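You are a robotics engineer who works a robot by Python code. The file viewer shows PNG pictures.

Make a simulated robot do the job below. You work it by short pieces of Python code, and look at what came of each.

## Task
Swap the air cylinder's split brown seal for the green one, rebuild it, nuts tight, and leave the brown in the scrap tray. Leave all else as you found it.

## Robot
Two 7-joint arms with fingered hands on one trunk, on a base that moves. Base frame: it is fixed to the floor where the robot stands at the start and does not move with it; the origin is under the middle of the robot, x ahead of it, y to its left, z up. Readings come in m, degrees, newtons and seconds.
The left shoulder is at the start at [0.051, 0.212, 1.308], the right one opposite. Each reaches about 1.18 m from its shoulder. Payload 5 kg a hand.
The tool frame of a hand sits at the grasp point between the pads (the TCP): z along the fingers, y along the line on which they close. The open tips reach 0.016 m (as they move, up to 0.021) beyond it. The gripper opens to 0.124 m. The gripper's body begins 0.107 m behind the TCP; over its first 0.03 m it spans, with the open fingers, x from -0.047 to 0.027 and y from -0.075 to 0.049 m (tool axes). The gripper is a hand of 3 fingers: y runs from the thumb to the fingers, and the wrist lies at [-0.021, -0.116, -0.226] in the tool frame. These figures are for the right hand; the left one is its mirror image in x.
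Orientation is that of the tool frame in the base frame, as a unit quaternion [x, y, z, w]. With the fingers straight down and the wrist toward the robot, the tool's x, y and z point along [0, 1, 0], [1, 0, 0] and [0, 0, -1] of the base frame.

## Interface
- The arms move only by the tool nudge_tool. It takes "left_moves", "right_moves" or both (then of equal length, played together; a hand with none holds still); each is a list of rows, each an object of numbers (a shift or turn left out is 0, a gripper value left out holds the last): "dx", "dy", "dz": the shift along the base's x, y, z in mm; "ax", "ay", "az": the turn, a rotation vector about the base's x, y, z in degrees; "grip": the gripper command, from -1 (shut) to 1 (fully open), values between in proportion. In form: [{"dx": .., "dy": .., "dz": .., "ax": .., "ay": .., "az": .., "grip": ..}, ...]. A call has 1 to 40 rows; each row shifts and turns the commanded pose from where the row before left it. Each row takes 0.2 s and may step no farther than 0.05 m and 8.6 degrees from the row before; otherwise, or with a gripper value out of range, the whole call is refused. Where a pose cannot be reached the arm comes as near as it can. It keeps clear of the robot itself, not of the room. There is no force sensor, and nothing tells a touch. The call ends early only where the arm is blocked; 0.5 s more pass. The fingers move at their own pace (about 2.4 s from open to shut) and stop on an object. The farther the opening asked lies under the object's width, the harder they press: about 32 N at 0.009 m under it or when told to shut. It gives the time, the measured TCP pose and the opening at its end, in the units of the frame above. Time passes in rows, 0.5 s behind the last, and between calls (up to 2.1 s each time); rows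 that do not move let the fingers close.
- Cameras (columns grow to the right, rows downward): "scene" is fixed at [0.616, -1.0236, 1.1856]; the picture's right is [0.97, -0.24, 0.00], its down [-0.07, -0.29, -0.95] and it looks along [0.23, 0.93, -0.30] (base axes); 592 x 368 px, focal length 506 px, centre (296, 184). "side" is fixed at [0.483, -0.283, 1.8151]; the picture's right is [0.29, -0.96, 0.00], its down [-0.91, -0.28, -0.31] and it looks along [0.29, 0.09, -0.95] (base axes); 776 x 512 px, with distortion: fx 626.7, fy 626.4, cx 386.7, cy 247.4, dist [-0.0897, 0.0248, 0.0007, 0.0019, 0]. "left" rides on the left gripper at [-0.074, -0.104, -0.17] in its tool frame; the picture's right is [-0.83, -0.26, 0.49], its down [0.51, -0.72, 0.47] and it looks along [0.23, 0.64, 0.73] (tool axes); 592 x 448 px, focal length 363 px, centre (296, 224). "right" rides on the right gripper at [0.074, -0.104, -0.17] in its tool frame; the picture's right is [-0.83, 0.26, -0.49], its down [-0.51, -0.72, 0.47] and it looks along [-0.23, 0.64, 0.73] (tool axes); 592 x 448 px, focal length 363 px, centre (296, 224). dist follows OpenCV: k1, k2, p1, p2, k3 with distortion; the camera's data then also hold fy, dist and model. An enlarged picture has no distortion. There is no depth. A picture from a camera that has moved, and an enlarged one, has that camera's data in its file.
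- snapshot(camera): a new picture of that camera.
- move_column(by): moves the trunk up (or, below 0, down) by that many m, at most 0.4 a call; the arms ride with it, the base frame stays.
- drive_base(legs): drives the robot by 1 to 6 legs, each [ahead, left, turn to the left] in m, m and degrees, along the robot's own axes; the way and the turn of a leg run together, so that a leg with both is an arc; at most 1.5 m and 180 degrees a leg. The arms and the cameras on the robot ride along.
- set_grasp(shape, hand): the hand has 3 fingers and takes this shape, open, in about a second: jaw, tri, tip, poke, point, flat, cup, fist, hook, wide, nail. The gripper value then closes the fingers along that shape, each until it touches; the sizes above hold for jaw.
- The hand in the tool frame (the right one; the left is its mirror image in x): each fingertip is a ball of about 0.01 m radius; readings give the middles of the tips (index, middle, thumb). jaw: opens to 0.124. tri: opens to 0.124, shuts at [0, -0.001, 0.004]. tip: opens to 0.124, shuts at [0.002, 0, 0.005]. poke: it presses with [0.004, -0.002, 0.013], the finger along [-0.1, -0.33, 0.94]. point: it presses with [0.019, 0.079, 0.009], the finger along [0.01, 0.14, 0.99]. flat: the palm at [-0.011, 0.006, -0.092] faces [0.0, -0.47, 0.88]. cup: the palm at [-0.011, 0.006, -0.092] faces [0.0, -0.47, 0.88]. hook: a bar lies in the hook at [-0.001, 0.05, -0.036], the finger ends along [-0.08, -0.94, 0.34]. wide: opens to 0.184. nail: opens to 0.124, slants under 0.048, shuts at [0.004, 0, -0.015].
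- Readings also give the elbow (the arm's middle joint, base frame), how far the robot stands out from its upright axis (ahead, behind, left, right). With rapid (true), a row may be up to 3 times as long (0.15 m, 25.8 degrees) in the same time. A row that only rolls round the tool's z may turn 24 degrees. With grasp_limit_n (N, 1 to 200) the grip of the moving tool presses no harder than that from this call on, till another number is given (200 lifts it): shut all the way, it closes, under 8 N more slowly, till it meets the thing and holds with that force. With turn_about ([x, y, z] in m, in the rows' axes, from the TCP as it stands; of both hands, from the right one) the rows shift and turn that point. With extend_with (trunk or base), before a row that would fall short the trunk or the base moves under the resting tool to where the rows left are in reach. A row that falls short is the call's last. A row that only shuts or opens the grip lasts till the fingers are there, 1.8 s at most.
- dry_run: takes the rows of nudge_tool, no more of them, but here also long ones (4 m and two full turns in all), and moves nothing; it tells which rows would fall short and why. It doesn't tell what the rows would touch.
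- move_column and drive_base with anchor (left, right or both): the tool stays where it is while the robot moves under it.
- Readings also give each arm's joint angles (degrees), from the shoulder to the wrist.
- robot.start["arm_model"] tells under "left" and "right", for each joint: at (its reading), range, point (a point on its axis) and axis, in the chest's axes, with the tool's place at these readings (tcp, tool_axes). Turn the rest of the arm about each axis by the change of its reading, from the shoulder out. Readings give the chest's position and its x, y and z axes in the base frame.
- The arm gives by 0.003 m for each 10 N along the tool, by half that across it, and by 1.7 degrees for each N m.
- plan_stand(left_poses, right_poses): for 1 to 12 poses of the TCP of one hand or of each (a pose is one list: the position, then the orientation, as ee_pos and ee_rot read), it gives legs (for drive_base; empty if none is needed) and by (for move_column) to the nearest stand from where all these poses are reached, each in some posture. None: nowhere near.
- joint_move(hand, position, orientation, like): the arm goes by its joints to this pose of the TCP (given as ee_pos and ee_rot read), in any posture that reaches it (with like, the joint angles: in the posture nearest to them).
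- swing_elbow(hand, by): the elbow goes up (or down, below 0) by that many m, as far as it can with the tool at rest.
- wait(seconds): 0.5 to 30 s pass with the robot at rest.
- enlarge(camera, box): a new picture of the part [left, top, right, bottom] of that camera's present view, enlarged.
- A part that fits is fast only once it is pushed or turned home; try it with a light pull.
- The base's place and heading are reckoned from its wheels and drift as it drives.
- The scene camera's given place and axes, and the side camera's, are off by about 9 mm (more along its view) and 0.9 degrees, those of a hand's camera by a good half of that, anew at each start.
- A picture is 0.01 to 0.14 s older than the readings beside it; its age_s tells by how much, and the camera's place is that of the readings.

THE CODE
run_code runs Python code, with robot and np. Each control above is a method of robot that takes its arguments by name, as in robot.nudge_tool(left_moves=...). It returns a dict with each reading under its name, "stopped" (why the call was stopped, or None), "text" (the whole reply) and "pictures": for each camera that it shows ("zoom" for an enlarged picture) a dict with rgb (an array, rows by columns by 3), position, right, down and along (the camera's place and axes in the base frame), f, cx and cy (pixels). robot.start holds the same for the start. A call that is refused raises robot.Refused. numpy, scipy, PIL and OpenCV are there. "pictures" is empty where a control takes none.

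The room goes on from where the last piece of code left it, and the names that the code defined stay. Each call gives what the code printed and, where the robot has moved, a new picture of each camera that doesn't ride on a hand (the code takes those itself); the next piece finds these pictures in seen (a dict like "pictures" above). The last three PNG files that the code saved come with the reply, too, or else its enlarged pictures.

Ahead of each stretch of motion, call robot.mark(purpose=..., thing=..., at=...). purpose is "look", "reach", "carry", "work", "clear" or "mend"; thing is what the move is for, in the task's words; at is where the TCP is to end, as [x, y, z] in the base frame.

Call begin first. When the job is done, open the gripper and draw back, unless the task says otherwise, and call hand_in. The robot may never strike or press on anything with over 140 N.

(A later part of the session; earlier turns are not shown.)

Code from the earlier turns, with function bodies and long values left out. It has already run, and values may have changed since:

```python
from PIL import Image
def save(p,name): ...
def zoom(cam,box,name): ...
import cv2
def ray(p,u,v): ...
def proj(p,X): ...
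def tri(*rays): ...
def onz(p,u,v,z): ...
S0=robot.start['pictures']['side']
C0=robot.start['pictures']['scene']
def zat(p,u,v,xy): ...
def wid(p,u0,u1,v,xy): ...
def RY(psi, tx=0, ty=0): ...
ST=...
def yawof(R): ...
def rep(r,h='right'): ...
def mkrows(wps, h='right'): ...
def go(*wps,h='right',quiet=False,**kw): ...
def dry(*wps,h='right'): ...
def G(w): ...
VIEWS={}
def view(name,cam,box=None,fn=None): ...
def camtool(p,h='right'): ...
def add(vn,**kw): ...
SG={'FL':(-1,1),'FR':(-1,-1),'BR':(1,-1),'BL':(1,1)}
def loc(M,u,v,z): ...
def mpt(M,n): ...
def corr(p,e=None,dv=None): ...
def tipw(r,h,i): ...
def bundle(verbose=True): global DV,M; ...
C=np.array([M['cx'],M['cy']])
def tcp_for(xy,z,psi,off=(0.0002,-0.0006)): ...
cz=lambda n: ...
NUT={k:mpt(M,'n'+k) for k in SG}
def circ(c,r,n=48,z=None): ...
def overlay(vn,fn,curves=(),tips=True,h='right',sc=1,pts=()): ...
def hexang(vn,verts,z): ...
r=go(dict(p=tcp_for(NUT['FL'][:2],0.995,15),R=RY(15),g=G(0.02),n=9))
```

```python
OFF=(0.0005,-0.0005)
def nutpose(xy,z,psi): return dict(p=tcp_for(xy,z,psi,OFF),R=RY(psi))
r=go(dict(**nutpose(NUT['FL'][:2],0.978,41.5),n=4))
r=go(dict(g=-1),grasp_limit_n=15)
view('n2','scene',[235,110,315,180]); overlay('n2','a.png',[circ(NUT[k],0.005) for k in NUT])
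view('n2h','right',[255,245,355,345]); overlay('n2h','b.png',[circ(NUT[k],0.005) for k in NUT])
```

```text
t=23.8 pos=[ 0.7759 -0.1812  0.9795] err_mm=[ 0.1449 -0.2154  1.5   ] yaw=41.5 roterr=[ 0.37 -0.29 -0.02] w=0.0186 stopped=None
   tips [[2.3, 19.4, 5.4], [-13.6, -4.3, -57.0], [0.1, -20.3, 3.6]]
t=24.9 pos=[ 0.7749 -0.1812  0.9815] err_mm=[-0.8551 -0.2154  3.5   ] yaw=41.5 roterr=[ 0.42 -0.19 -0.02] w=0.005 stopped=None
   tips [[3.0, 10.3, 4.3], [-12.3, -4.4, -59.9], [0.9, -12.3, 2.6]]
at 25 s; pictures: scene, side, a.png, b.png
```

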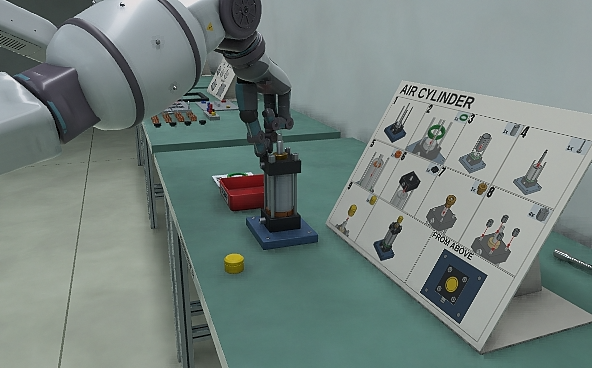

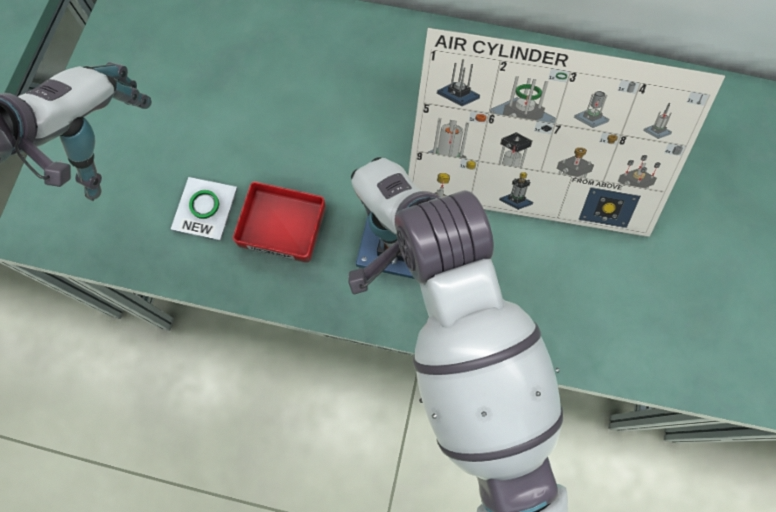

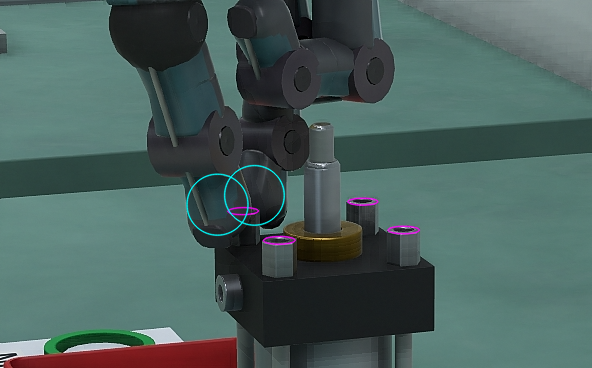

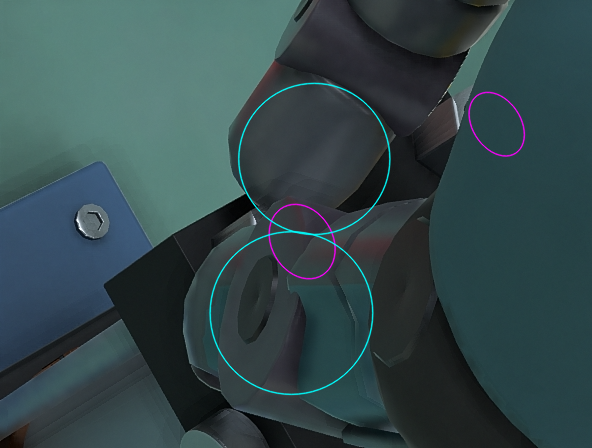

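```python
def big(vn,cam,box,fn,sc=2,curves=(),tips=False,gamma=0.7,h='right'):
    p=view(vn,cam,box); im=(255*(p['rgb']/255.)**gamma).astype('uint8'); VIEWS[vn]['rgb']=im
    overlay(vn,fn,curves,tips=tips,sc=sc,h=h)
headtop=np.array([mpt(M,'h'+k) for k in ['FL','FR','BR','BL','FL']])
big('n2z','scene',[248,138,288,166],'a.png',curves=[headtop])
```

```text
at 25 s; pictures: a.png
```

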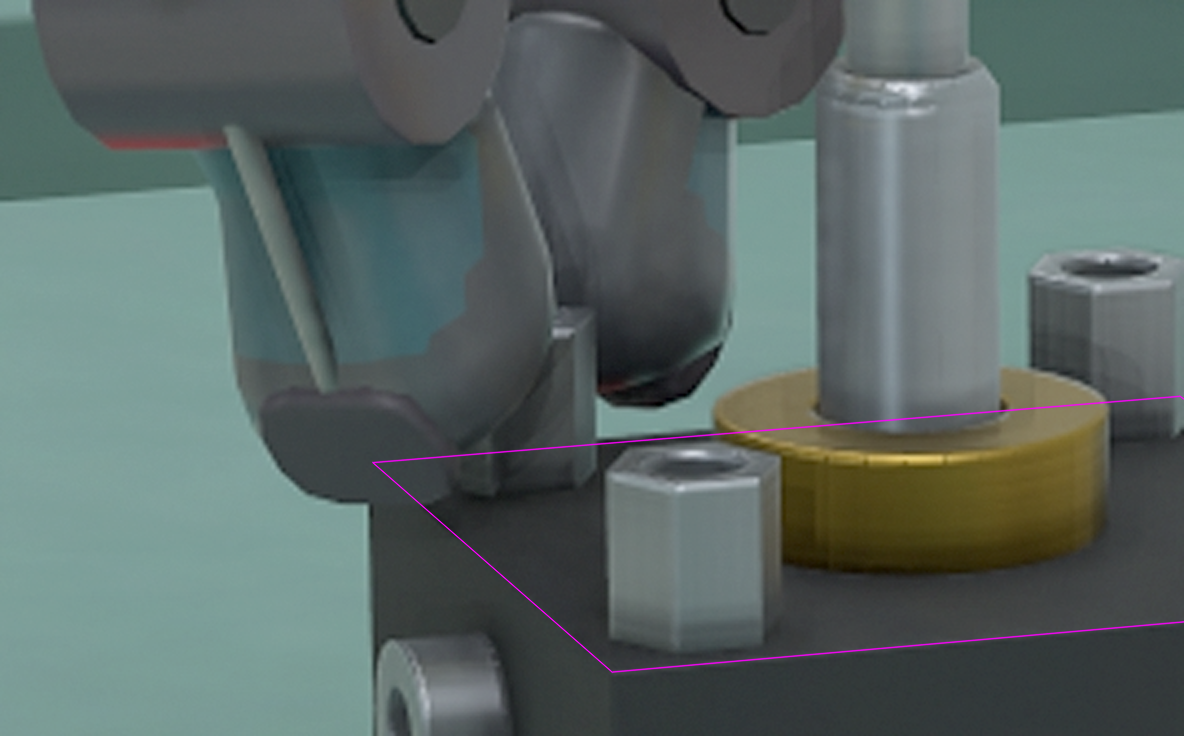

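```python
def roll(xy,z0,z1,psi0,psi1,step=20):
    n=int(np.ceil(abs(psi1-psi0)/step-1e-6))
    return [dict(**nutpose(xy,z0+(z1-z0)*(i+1)/n,psi0+(psi1-psi0)*(i+1)/n),w=24) for i in range(n)]
robot.mark(purpose='work',thing='front-left nut',at=list(NUT['FL']))
xy=NUT['FL'][:2]
r=go(dict(d=[0,0,-0.002]),*roll(xy,0.976,0.976,41.5,80,13))
big('n3z','scene',[248,138,288,166],'a.png',curves=[headtop])
r=go(dict(g=G(0.017)))
big('n3s','side',[362,200,412,240],'b.png',sc=1)
big('n3h','right',[255,245,355,345],'c.png',sc=1)
```

```text
t=26.2 pos=[ 0.7741 -0.1802  0.9833] err_mm=[-1.5285  0.3358  7.3   ] yaw=80.0 roterr=[-0.11  0.01  0.02] w=0.0028 stopped=None
   tips [[4.2, 9.5, 4.9], [-11.9, -3.9, -61.0], [0.9, -10.0, 2.7]]
t=27.6 pos=[ 0.7753 -0.1793  0.9782] err_mm=[-0.3285  1.2358  2.2   ] yaw=80.0 roterr=[-0.22  0.13  0.02] w=0.0201 stopped=None
   tips [[2.4, 18.8, 5.5], [-11.8, -3.6, -57.3], [-0.3, -20.1, 2.9]]
at 28 s; pictures: scene, side, a.png, b.png, c.png
```

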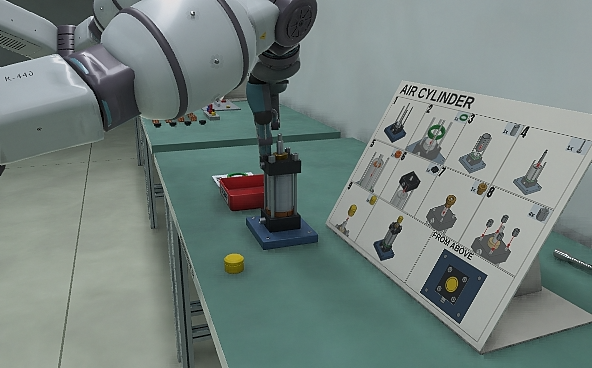

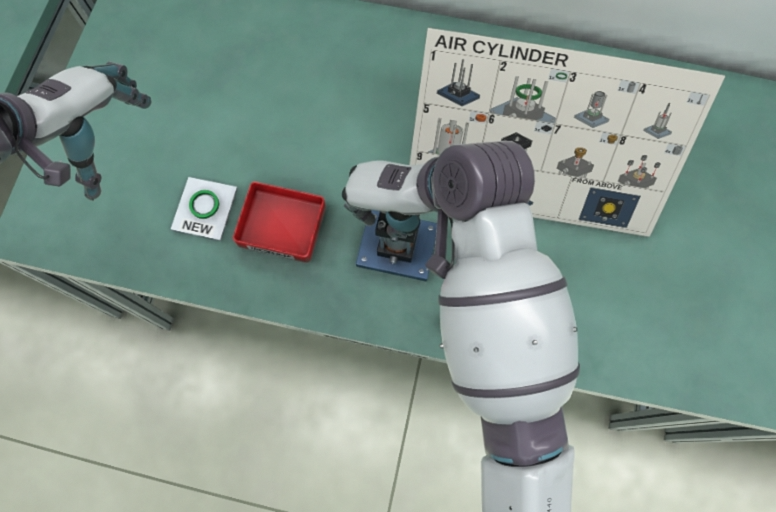

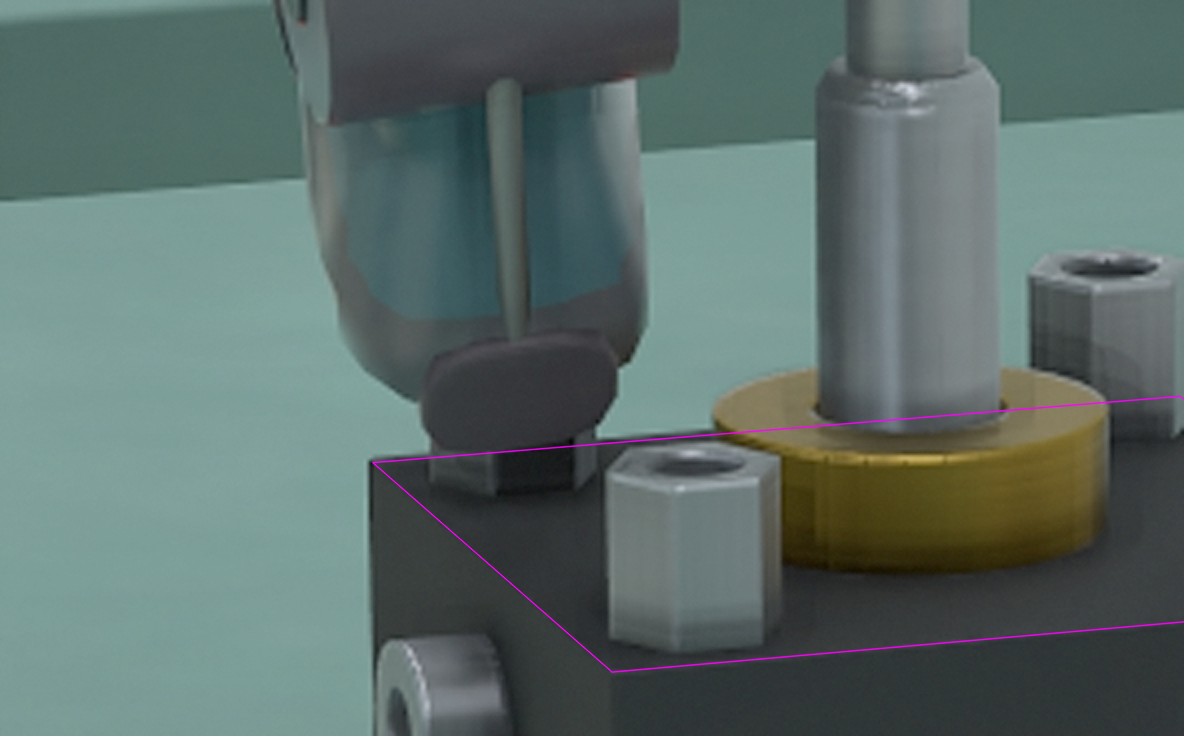

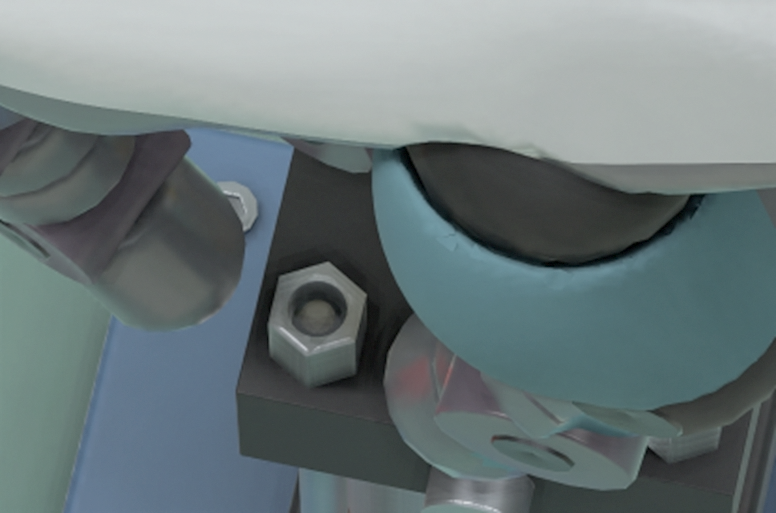

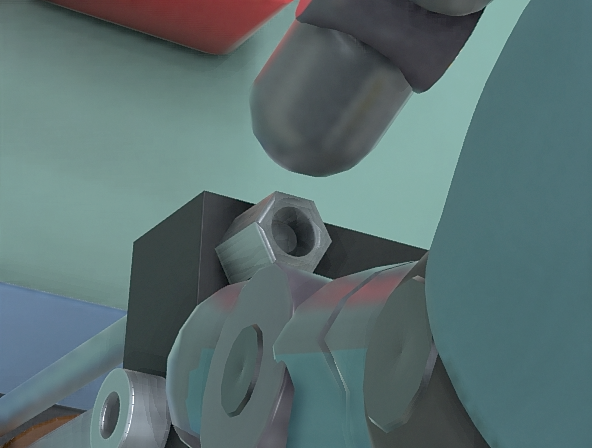

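```python
robot.mark(purpose='mend',thing='front-left nut',at=list(NUT['FL']))
r=go(*roll(xy,0.976,0.975,80,41.5,20),dict(d=[0,0,-0.003]))
big('n4z','scene',[248,138,288,166],'a.png',curves=[headtop])
r=go(dict(g=-1),grasp_limit_n=200)
big('n5z','scene',[248,138,288,166],'b.png',curves=[headtop])
```

```text
t=28.7 pos=[ 0.7762 -0.1798  0.9776] err_mm=[0.4449 1.1846 5.6   ] yaw=41.6 roterr=[ 0.16 -0.2   0.09] w=0.02 stopped=None
   tips [[2.7, 16.7, 4.9], [-11.8, -3.6, -57.3], [-0.3, -20.1, 2.9]]
t=30.2 pos=[ 0.7752 -0.1785  0.9784] err_mm=[-0.5551  2.4846  6.4   ] yaw=41.3 roterr=[ 0.22 -0.35 -0.17] w=0.002 stopped=None
   tips [[3.8, 10.3, 5.3], [-12.1, -4.5, -63.8], [0.1, -12.5, 3.0]]
at 30 s; pictures: scene, side, a.png, b.png
```

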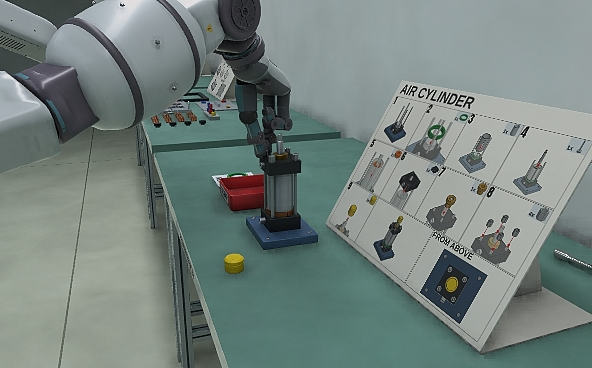

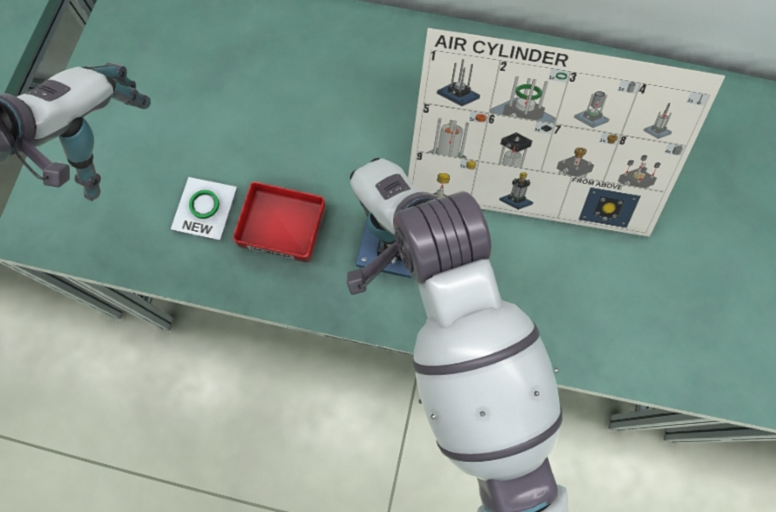

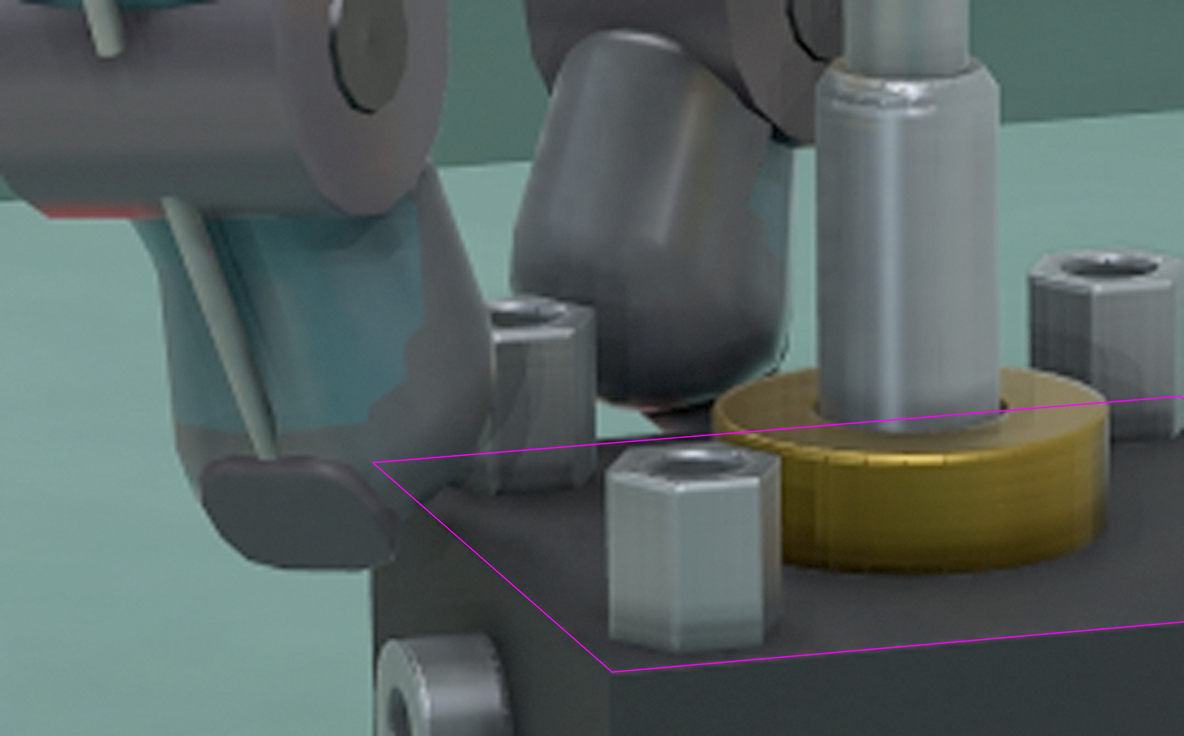

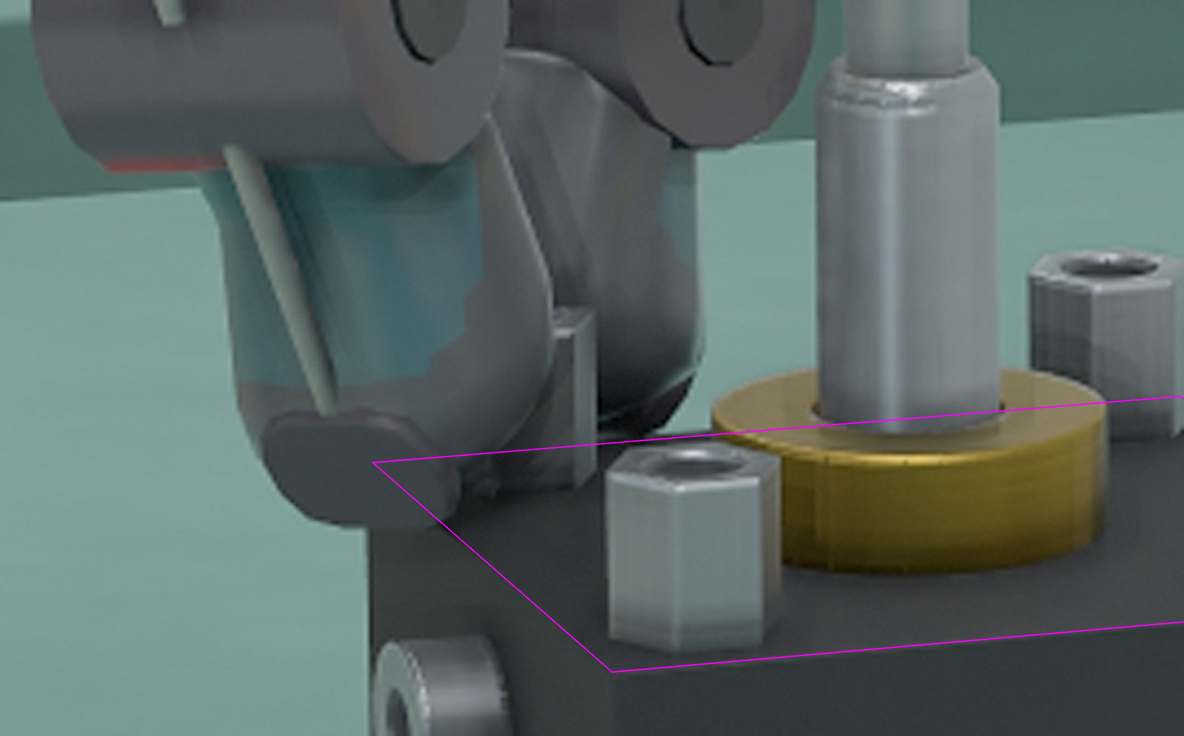

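```python
robot.mark(purpose='work',thing='front-left nut',at=list(NUT['FL']))
r=go(*roll(xy,0.972,0.973,41.5,71.5,10))
big('n6z','scene',[248,138,288,166],'a.png',curves=[headtop])
big('n6s','side',[362,200,412,240],'b.png',sc=1)
```

```text
t=31.3 pos=[ 0.7728 -0.1859  0.9769] err_mm=[-2.8821 -5.2741  3.9   ] yaw=71.1 roterr=[ 0.08 -0.24 -0.39] w=0.0004 stopped=None
   tips [[7.0, -8.3, -1.4], [-12.4, -2.7, -71.1], [-6.4, -5.8, -0.1]]
at 31 s; pictures: scene, side, a.png, b.png
```

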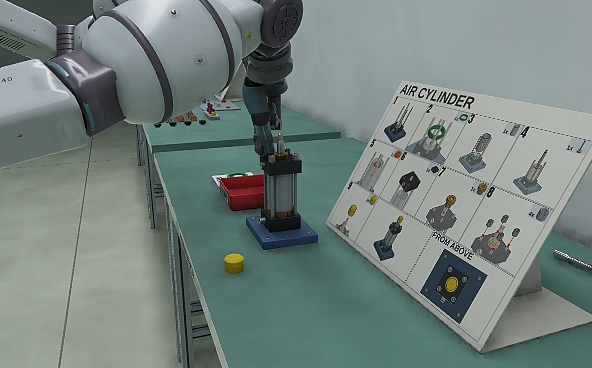

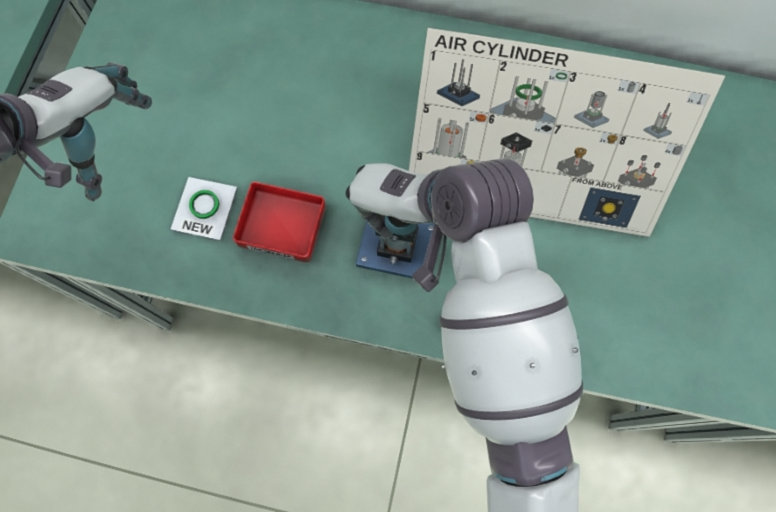

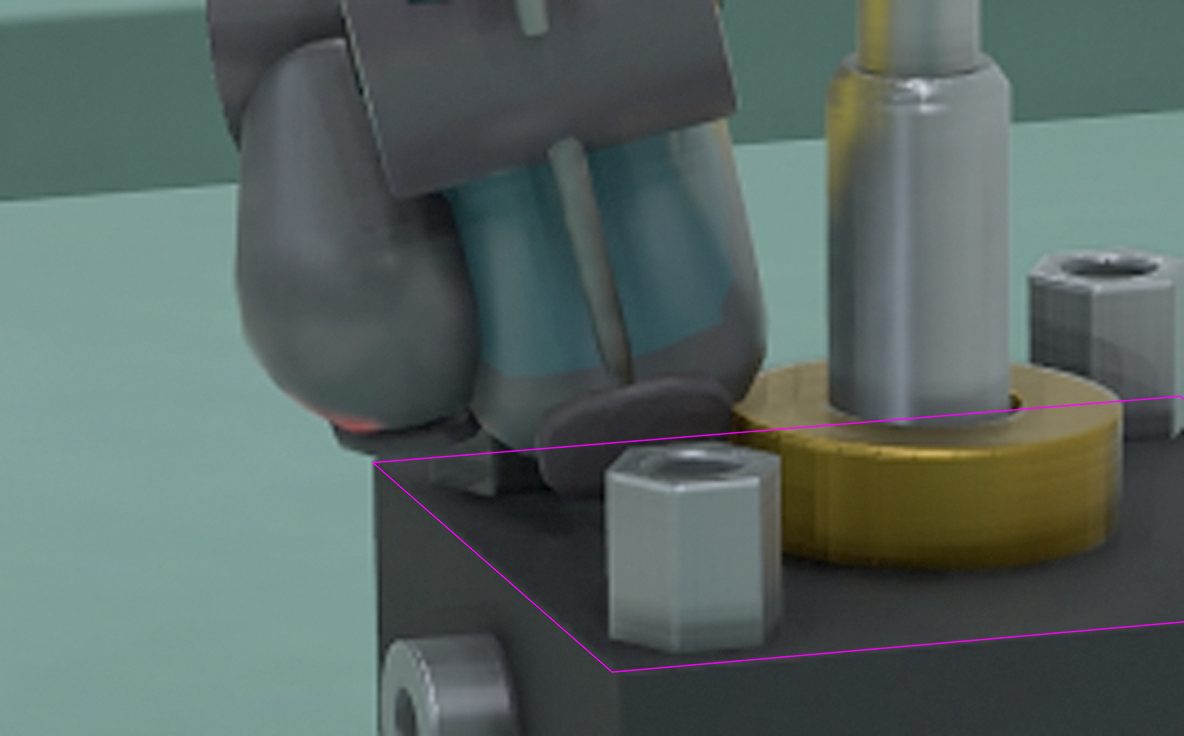

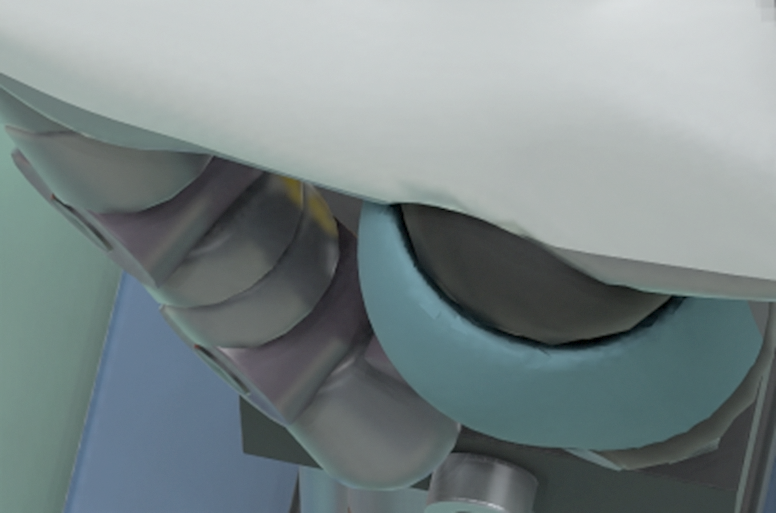

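```python
robot.mark(purpose='mend',thing='front-left nut',at=[*xy,1.0])
r=go(dict(g=G(0.024)),dict(d=[0,0,0.025],v=10))
big('n7s','side',[362,200,412,240],'a.png',sc=1)
view('n7h','right',None,'b.png')
big('tool1','scene',[540,235,592,285],'c.png',sc=1.5)
q=cz('tool1')
```

```text
t=33.9 pos=[ 0.7747 -0.1809  1.0012] err_mm=[-0.9821 -0.2741  3.2   ] yaw=71.4 roterr=[ 0.08 -0.24 -0.14] w=0.0252 stopped=None
   tips [[2.5, 22.0, 5.3], [-13.4, -4.0, -56.6], [-0.3, -23.6, 3.5]]
at 34 s; pictures: scene, side, a.png, b.png, c.png
```

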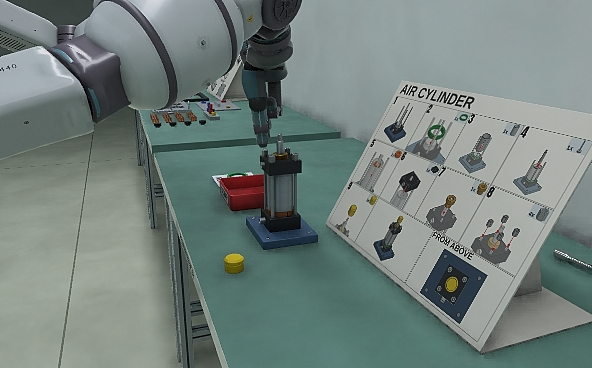

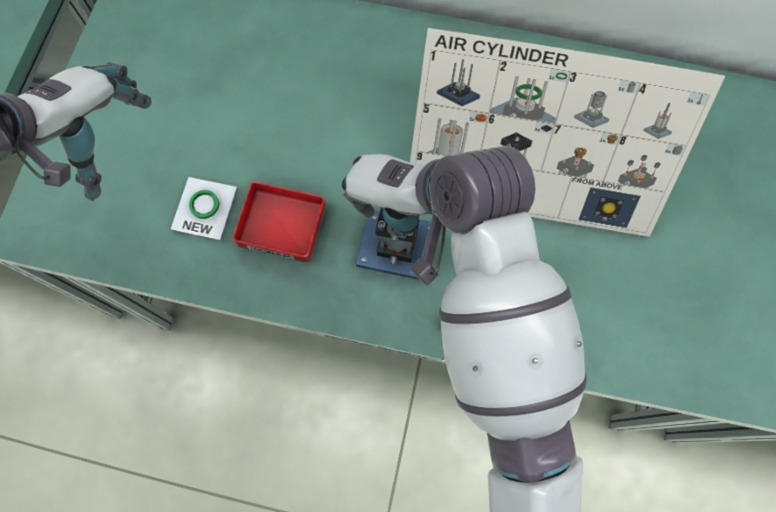

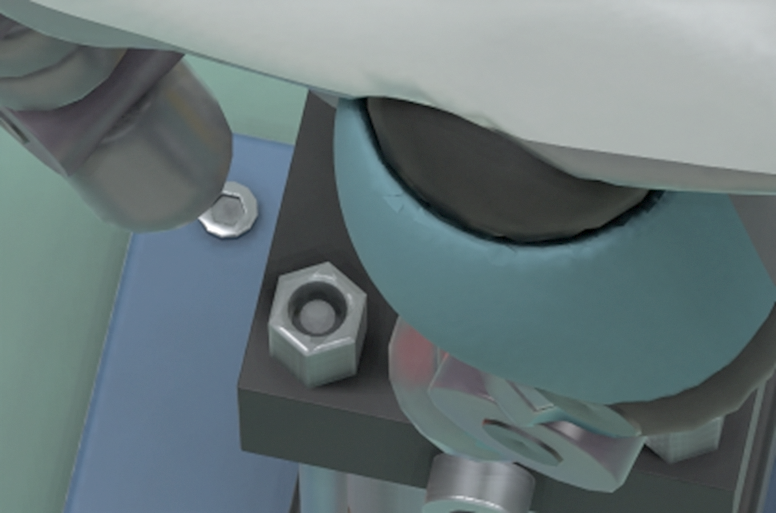

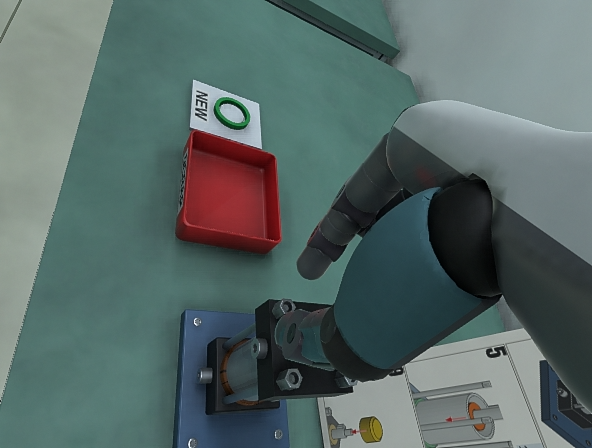

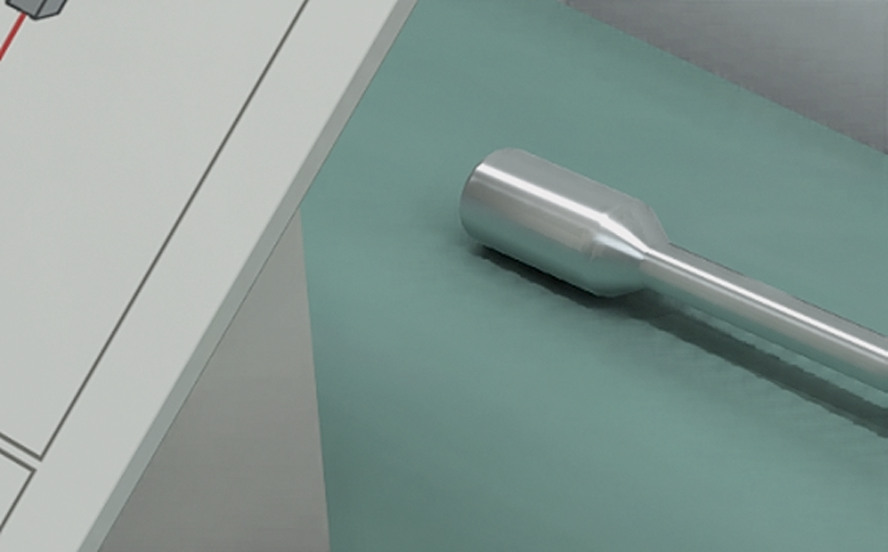

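```python
q=cz('tool1'); ZT=0.8238
for n,(u,v) in dict(sock=(490,197),neck=(650,262),shaft=(888,367)).items():
    X=onz(q,u/1.5,v/1.5,ZT+0.008); print(n,X, 'mm/px',np.linalg.norm(X-q['position'])/q['f']/1.5*1000)
C1=corr(dict(C0,cam='scene')); S1=corr(dict(S0,cam='side'))
for n,uv in dict(baseplate_R=(482,352),baseplate_far=(592,321),tri_foot=(541,289),wall=(560,235),wall2=(592,249)).items(): print(n,onz(C1,*uv,ZT))
print('boardBL',*tri(ray(S1,406,194),ray(C1,326,224)))
print('boardBR',*tri(ray(S1,650,236),ray(C1,480,351)))
print('boardTL',*tri(ray(S1,427,28),ray(C1,402,80)))
print('boardTR',onz(S1,725,75,1.086))
for uv in [(330,0),(430,18),(740,72),(776,80)]: print('wall side',onz(S1,*uv,ZT))
big('sdR','side',[640,20,776,160],'a.png',sc=1)
big('scR','scene',[440,180,592,368],'b.png',sc=1.5)
view('lh','left',None,'c.png');
```

```text
sock [ 1.2073 -0.4072  0.8318] mm/px 0.16575123465571312
neck [ 1.2139 -0.4311  0.8318] mm/px 0.163671703861506
shaft [ 1.221  -0.4666  0.8318] mm/px 0.1604546712814966
baseplate_R [ 0.9462 -0.5985  0.8238]
baseplate_far [ 1.1194 -0.5759  0.8238]
tri_foot [ 1.1133 -0.49    0.8238]
wall [ 1.2818 -0.3312  0.8238]
wall2 [ 1.2906 -0.3949  0.8238]
boardBL [ 0.8891 -0.1865  0.8272] [1.3, 1.3]
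boardBR [ 0.9407 -0.6021  0.8287] [0.1, 0.1]
boardTL [ 1.034  -0.1667  1.0872] [0.1, 0.1]
boardTR [ 1.0901 -0.5821  1.086 ]
wall side [1.2402 0.0739 0.8238]
wall side [ 1.2563 -0.1238  0.8238]
wall side [ 1.3237 -0.7168  0.8238]
wall side [ 1.3289 -0.7866  0.8238]
at 34 s; pictures: a.png, b.png, c.png
```

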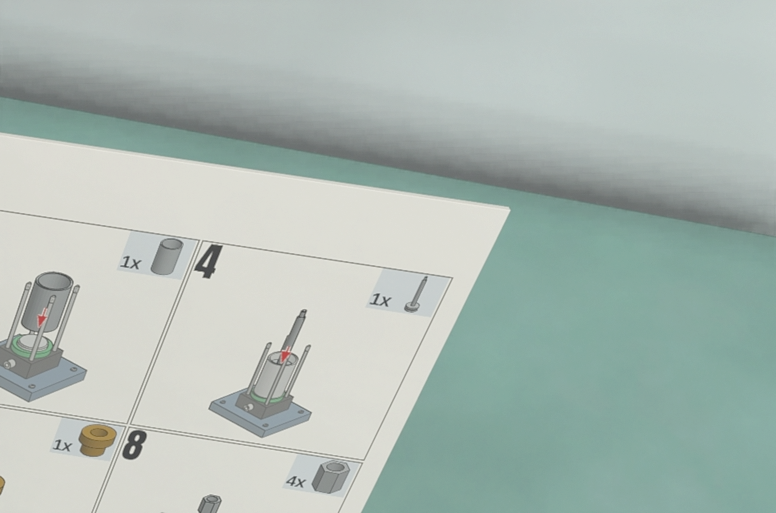

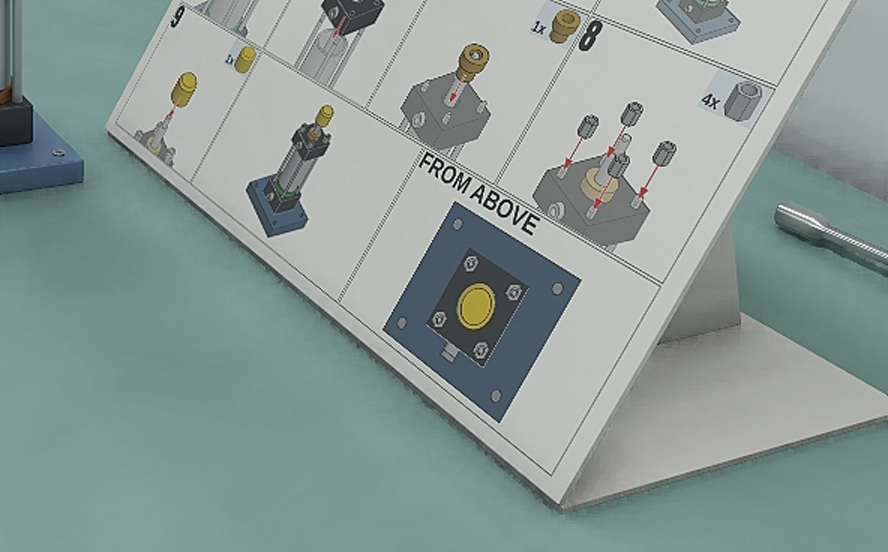

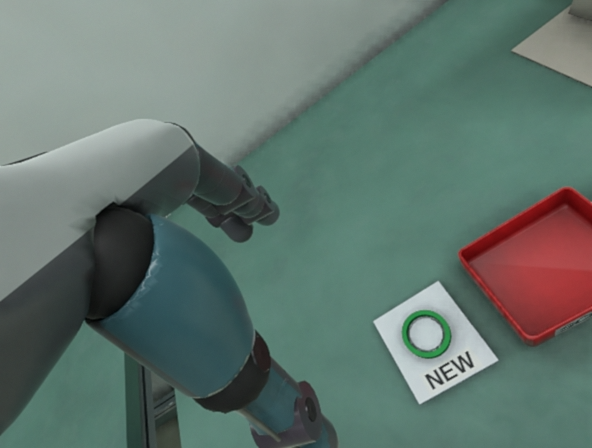

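```python
OFF=(0.0016,-0.0005)
def npose(xy,z,psi,tx=0,ty=0,off=None):
    off=OFF if off is None else off
    R=RY(psi,tx,ty); b=R.apply([off[0],off[1],0.004])   # middle between the two balls
    return dict(p=np.r_[xy,z-0.004]-b,R=R)
def rollt(xy,z0,z1,psi0,psi1,step=20,**k):
    n=int(np.ceil(abs(psi1-psi0)/step-1e-6))
    return [dict(**npose(xy,z0+(z1-z0)*(i+1)/n,psi0+(psi1-psi0)*(i+1)/n,**k),w=25) for i in range(n)]
robot.mark(purpose='reach',thing='front-left nut',at=list(NUT['FL']))
r=go(dict(**npose(xy,0.984,30,tx=-6),g=G(0.018)),dict(**npose(xy,0.9745,30,tx=-6),n=2))
big('n8z','scene',[248,138,288,166],'a.png',curves=[headtop],tips=True)
big('n8h','right',[255,245,355,345],'b.png',sc=1.5,tips=True,curves=[circ(NUT['FL'],0.005)])
```

```text
t=35.8 pos=[ 0.7752 -0.1833  0.9768] err_mm=[-0.7178 -1.0125  2.2696] yaw=29.9 roterr=[ 0.14  0.08 -0.11] w=0.0181 stopped=None
   tips [[2.4, 17.7, 5.1], [-13.4, -4.0, -56.6], [-0.3, -19.9, 4.1]]
at 36 s; pictures: scene, side, a.png, b.png
```

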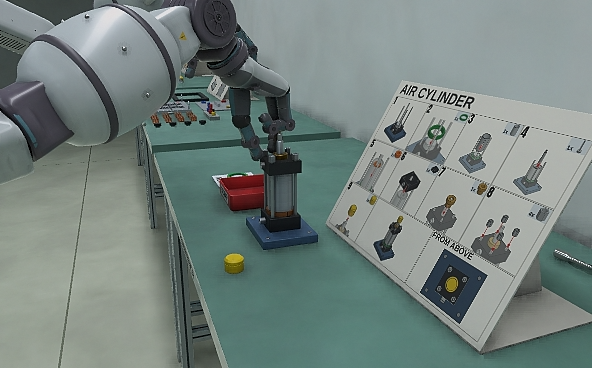

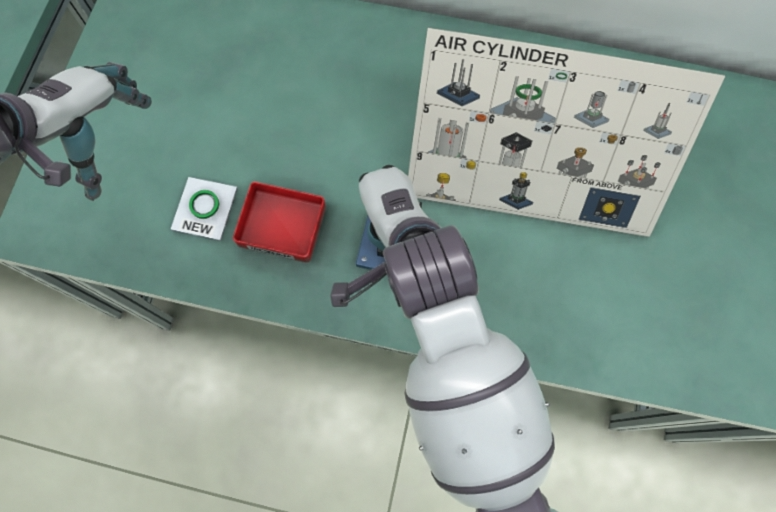

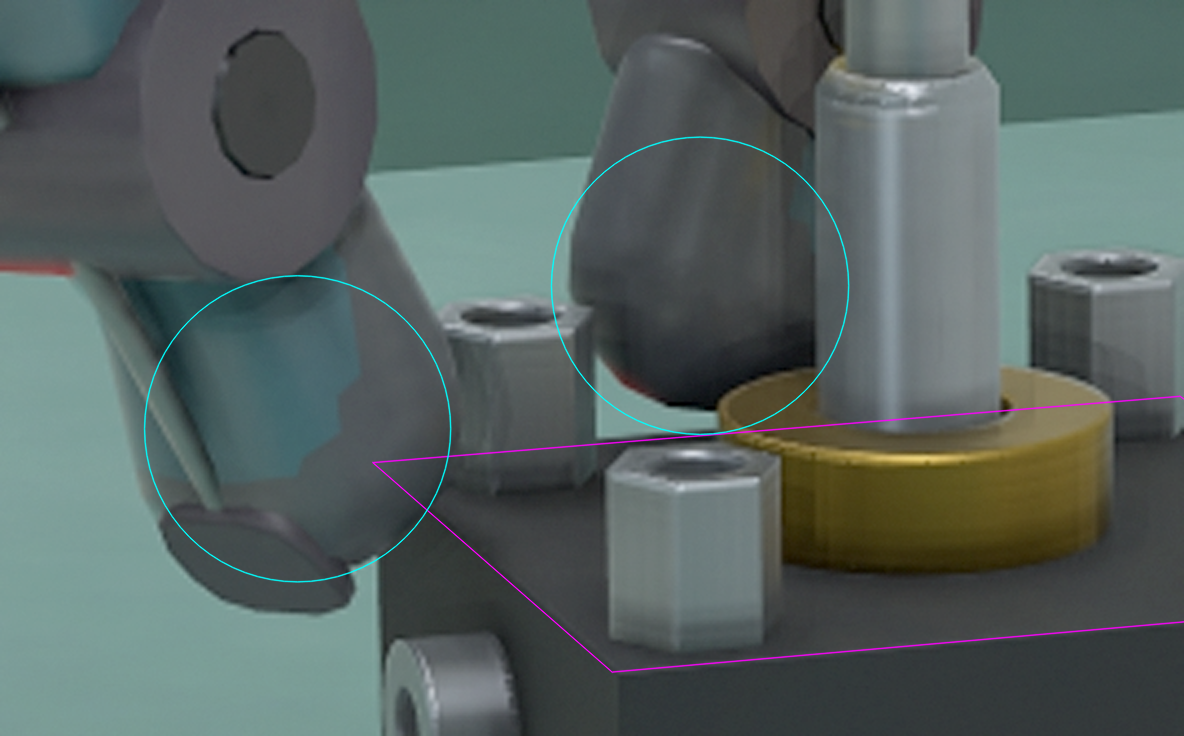

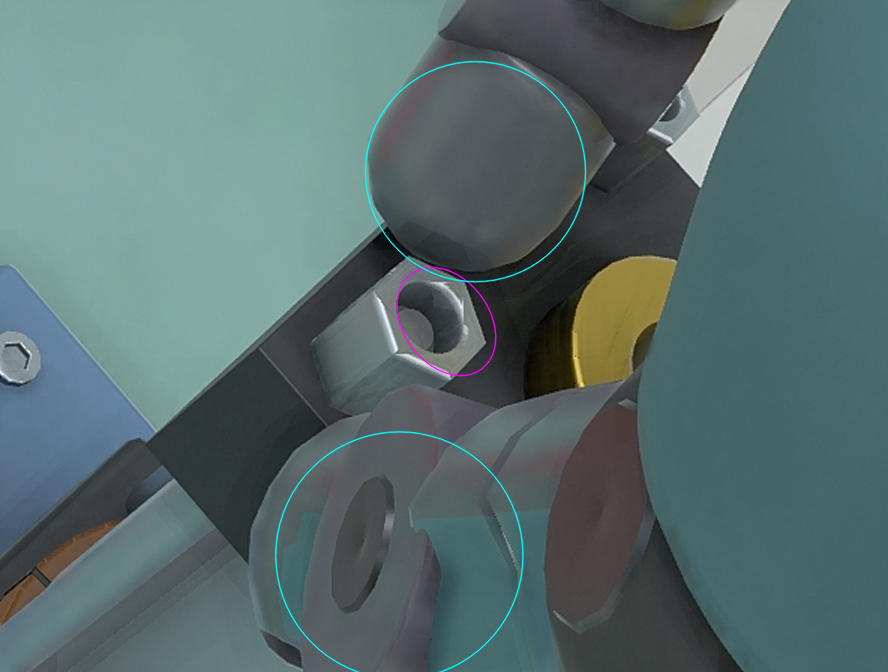

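```python
robot.mark(purpose='work',thing='front-left nut',at=list(NUT['FL']))
xy2=xy+[0.0003,0.0014]
r=go(dict(**npose(xy2,0.975,30,tx=-6)),dict(g=-1),*rollt(xy2,0.975,0.9755,30,70,20,tx=-6),dict(n=1),dict(g=G(0.02)),rapid=True)
big('n9z','scene',[248,138,288,166],'a.png',curves=[headtop],sc=1.5)
big('n9h','right',[255,245,355,345],'b.png',sc=1.5,tips=True,curves=[circ(NUT['FL'],0.005)])
big('n9s','side',[362,200,412,240],'c.png',sc=1)
```

```text
t=38.4 pos=[ 0.775  -0.1792  0.9799] err_mm=[-1.8798  0.8143  4.3696] yaw=69.9 roterr=[-0.06  0.02 -0.08] w=0.0239 stopped=None
   tips [[1.9, 19.9, 5.1], [-13.4, -4.0, -56.6], [1.6, -19.4, 2.5]]
at 38 s; pictures: scene, side, a.png, b.png, c.png
```

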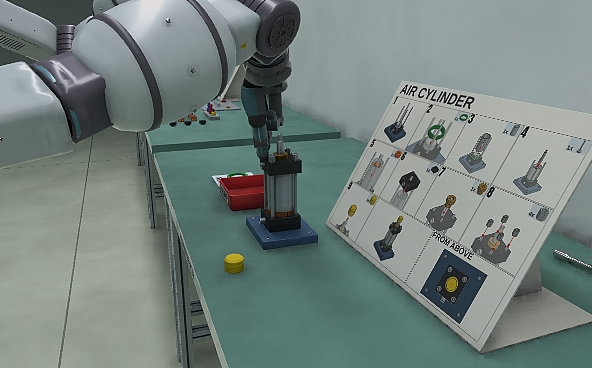

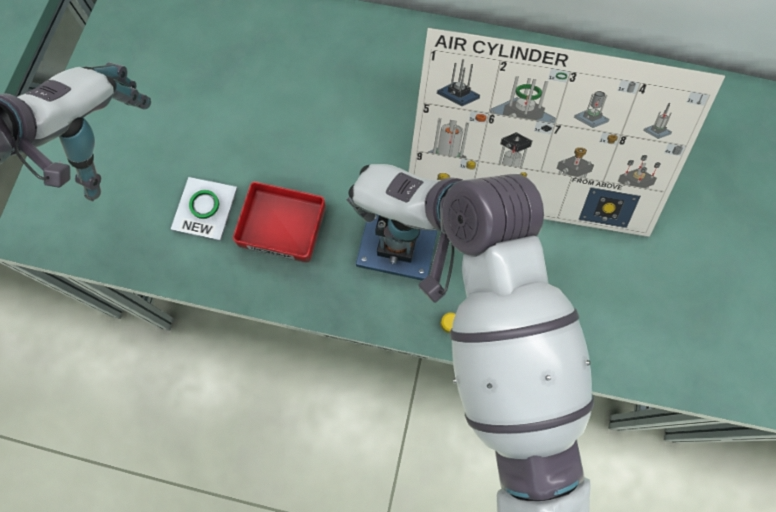

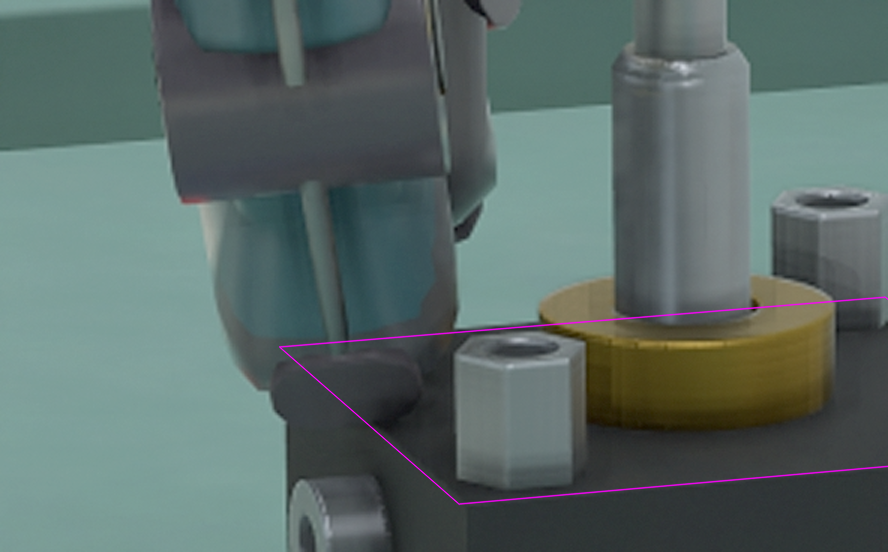

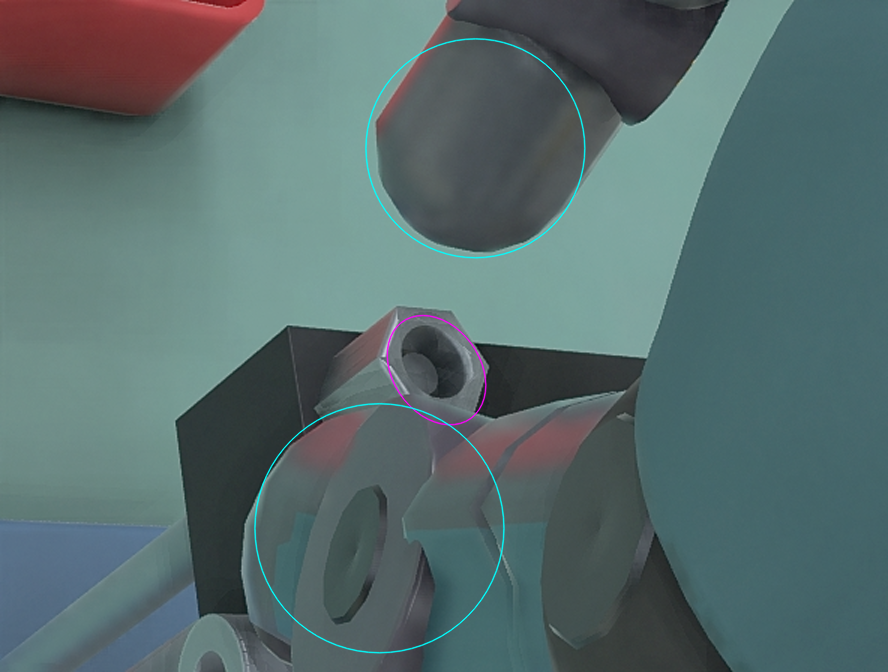

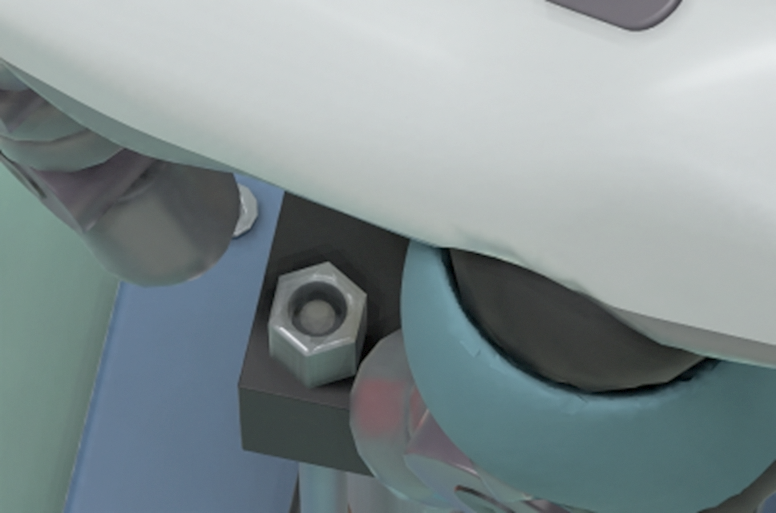

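```python
robot.mark(purpose='mend',thing='front-left nut',at=[*xy,1.03])
r=go(dict(**npose(xy,1.03,55,tx=-15),v=20))
r=robot.set_grasp(shape='poke',hand='right'); ST['right']['g']=1; rep(r)
big('p0z','scene',[215,70,325,170],'a.png',sc=1.5,tips=True)
big('p0h','right',[225,215,385,375],'b.png',sc=1.5,tips=True,curves=[circ(NUT['FL'],0.005)])
```

```text
t=39.5 pos=[ 0.7759 -0.1839  1.0305] err_mm=[-0.1431 -1.5884  0.5069] yaw=55.3 roterr=[-0.02 -0.24  0.22] w=0.0215 stopped=None
   tips [[1.9, 19.9, 5.1], [-13.4, -4.0, -56.6], [-0.4, -21.4, 3.7]]
t=41.1 pos=[ 0.7754 -0.1843  1.0309] err_mm=[-0.6431 -1.9884  0.9069] yaw=55.4 roterr=[-0.02 -0.25  0.33] w=0.0 stopped=None
   tips [[4.7, 5.5, 5.1], [-13.1, -4.3, -54.6], [14.7, -0.8, -45.3]]
at 41 s; pictures: scene, side, a.png, b.png
```

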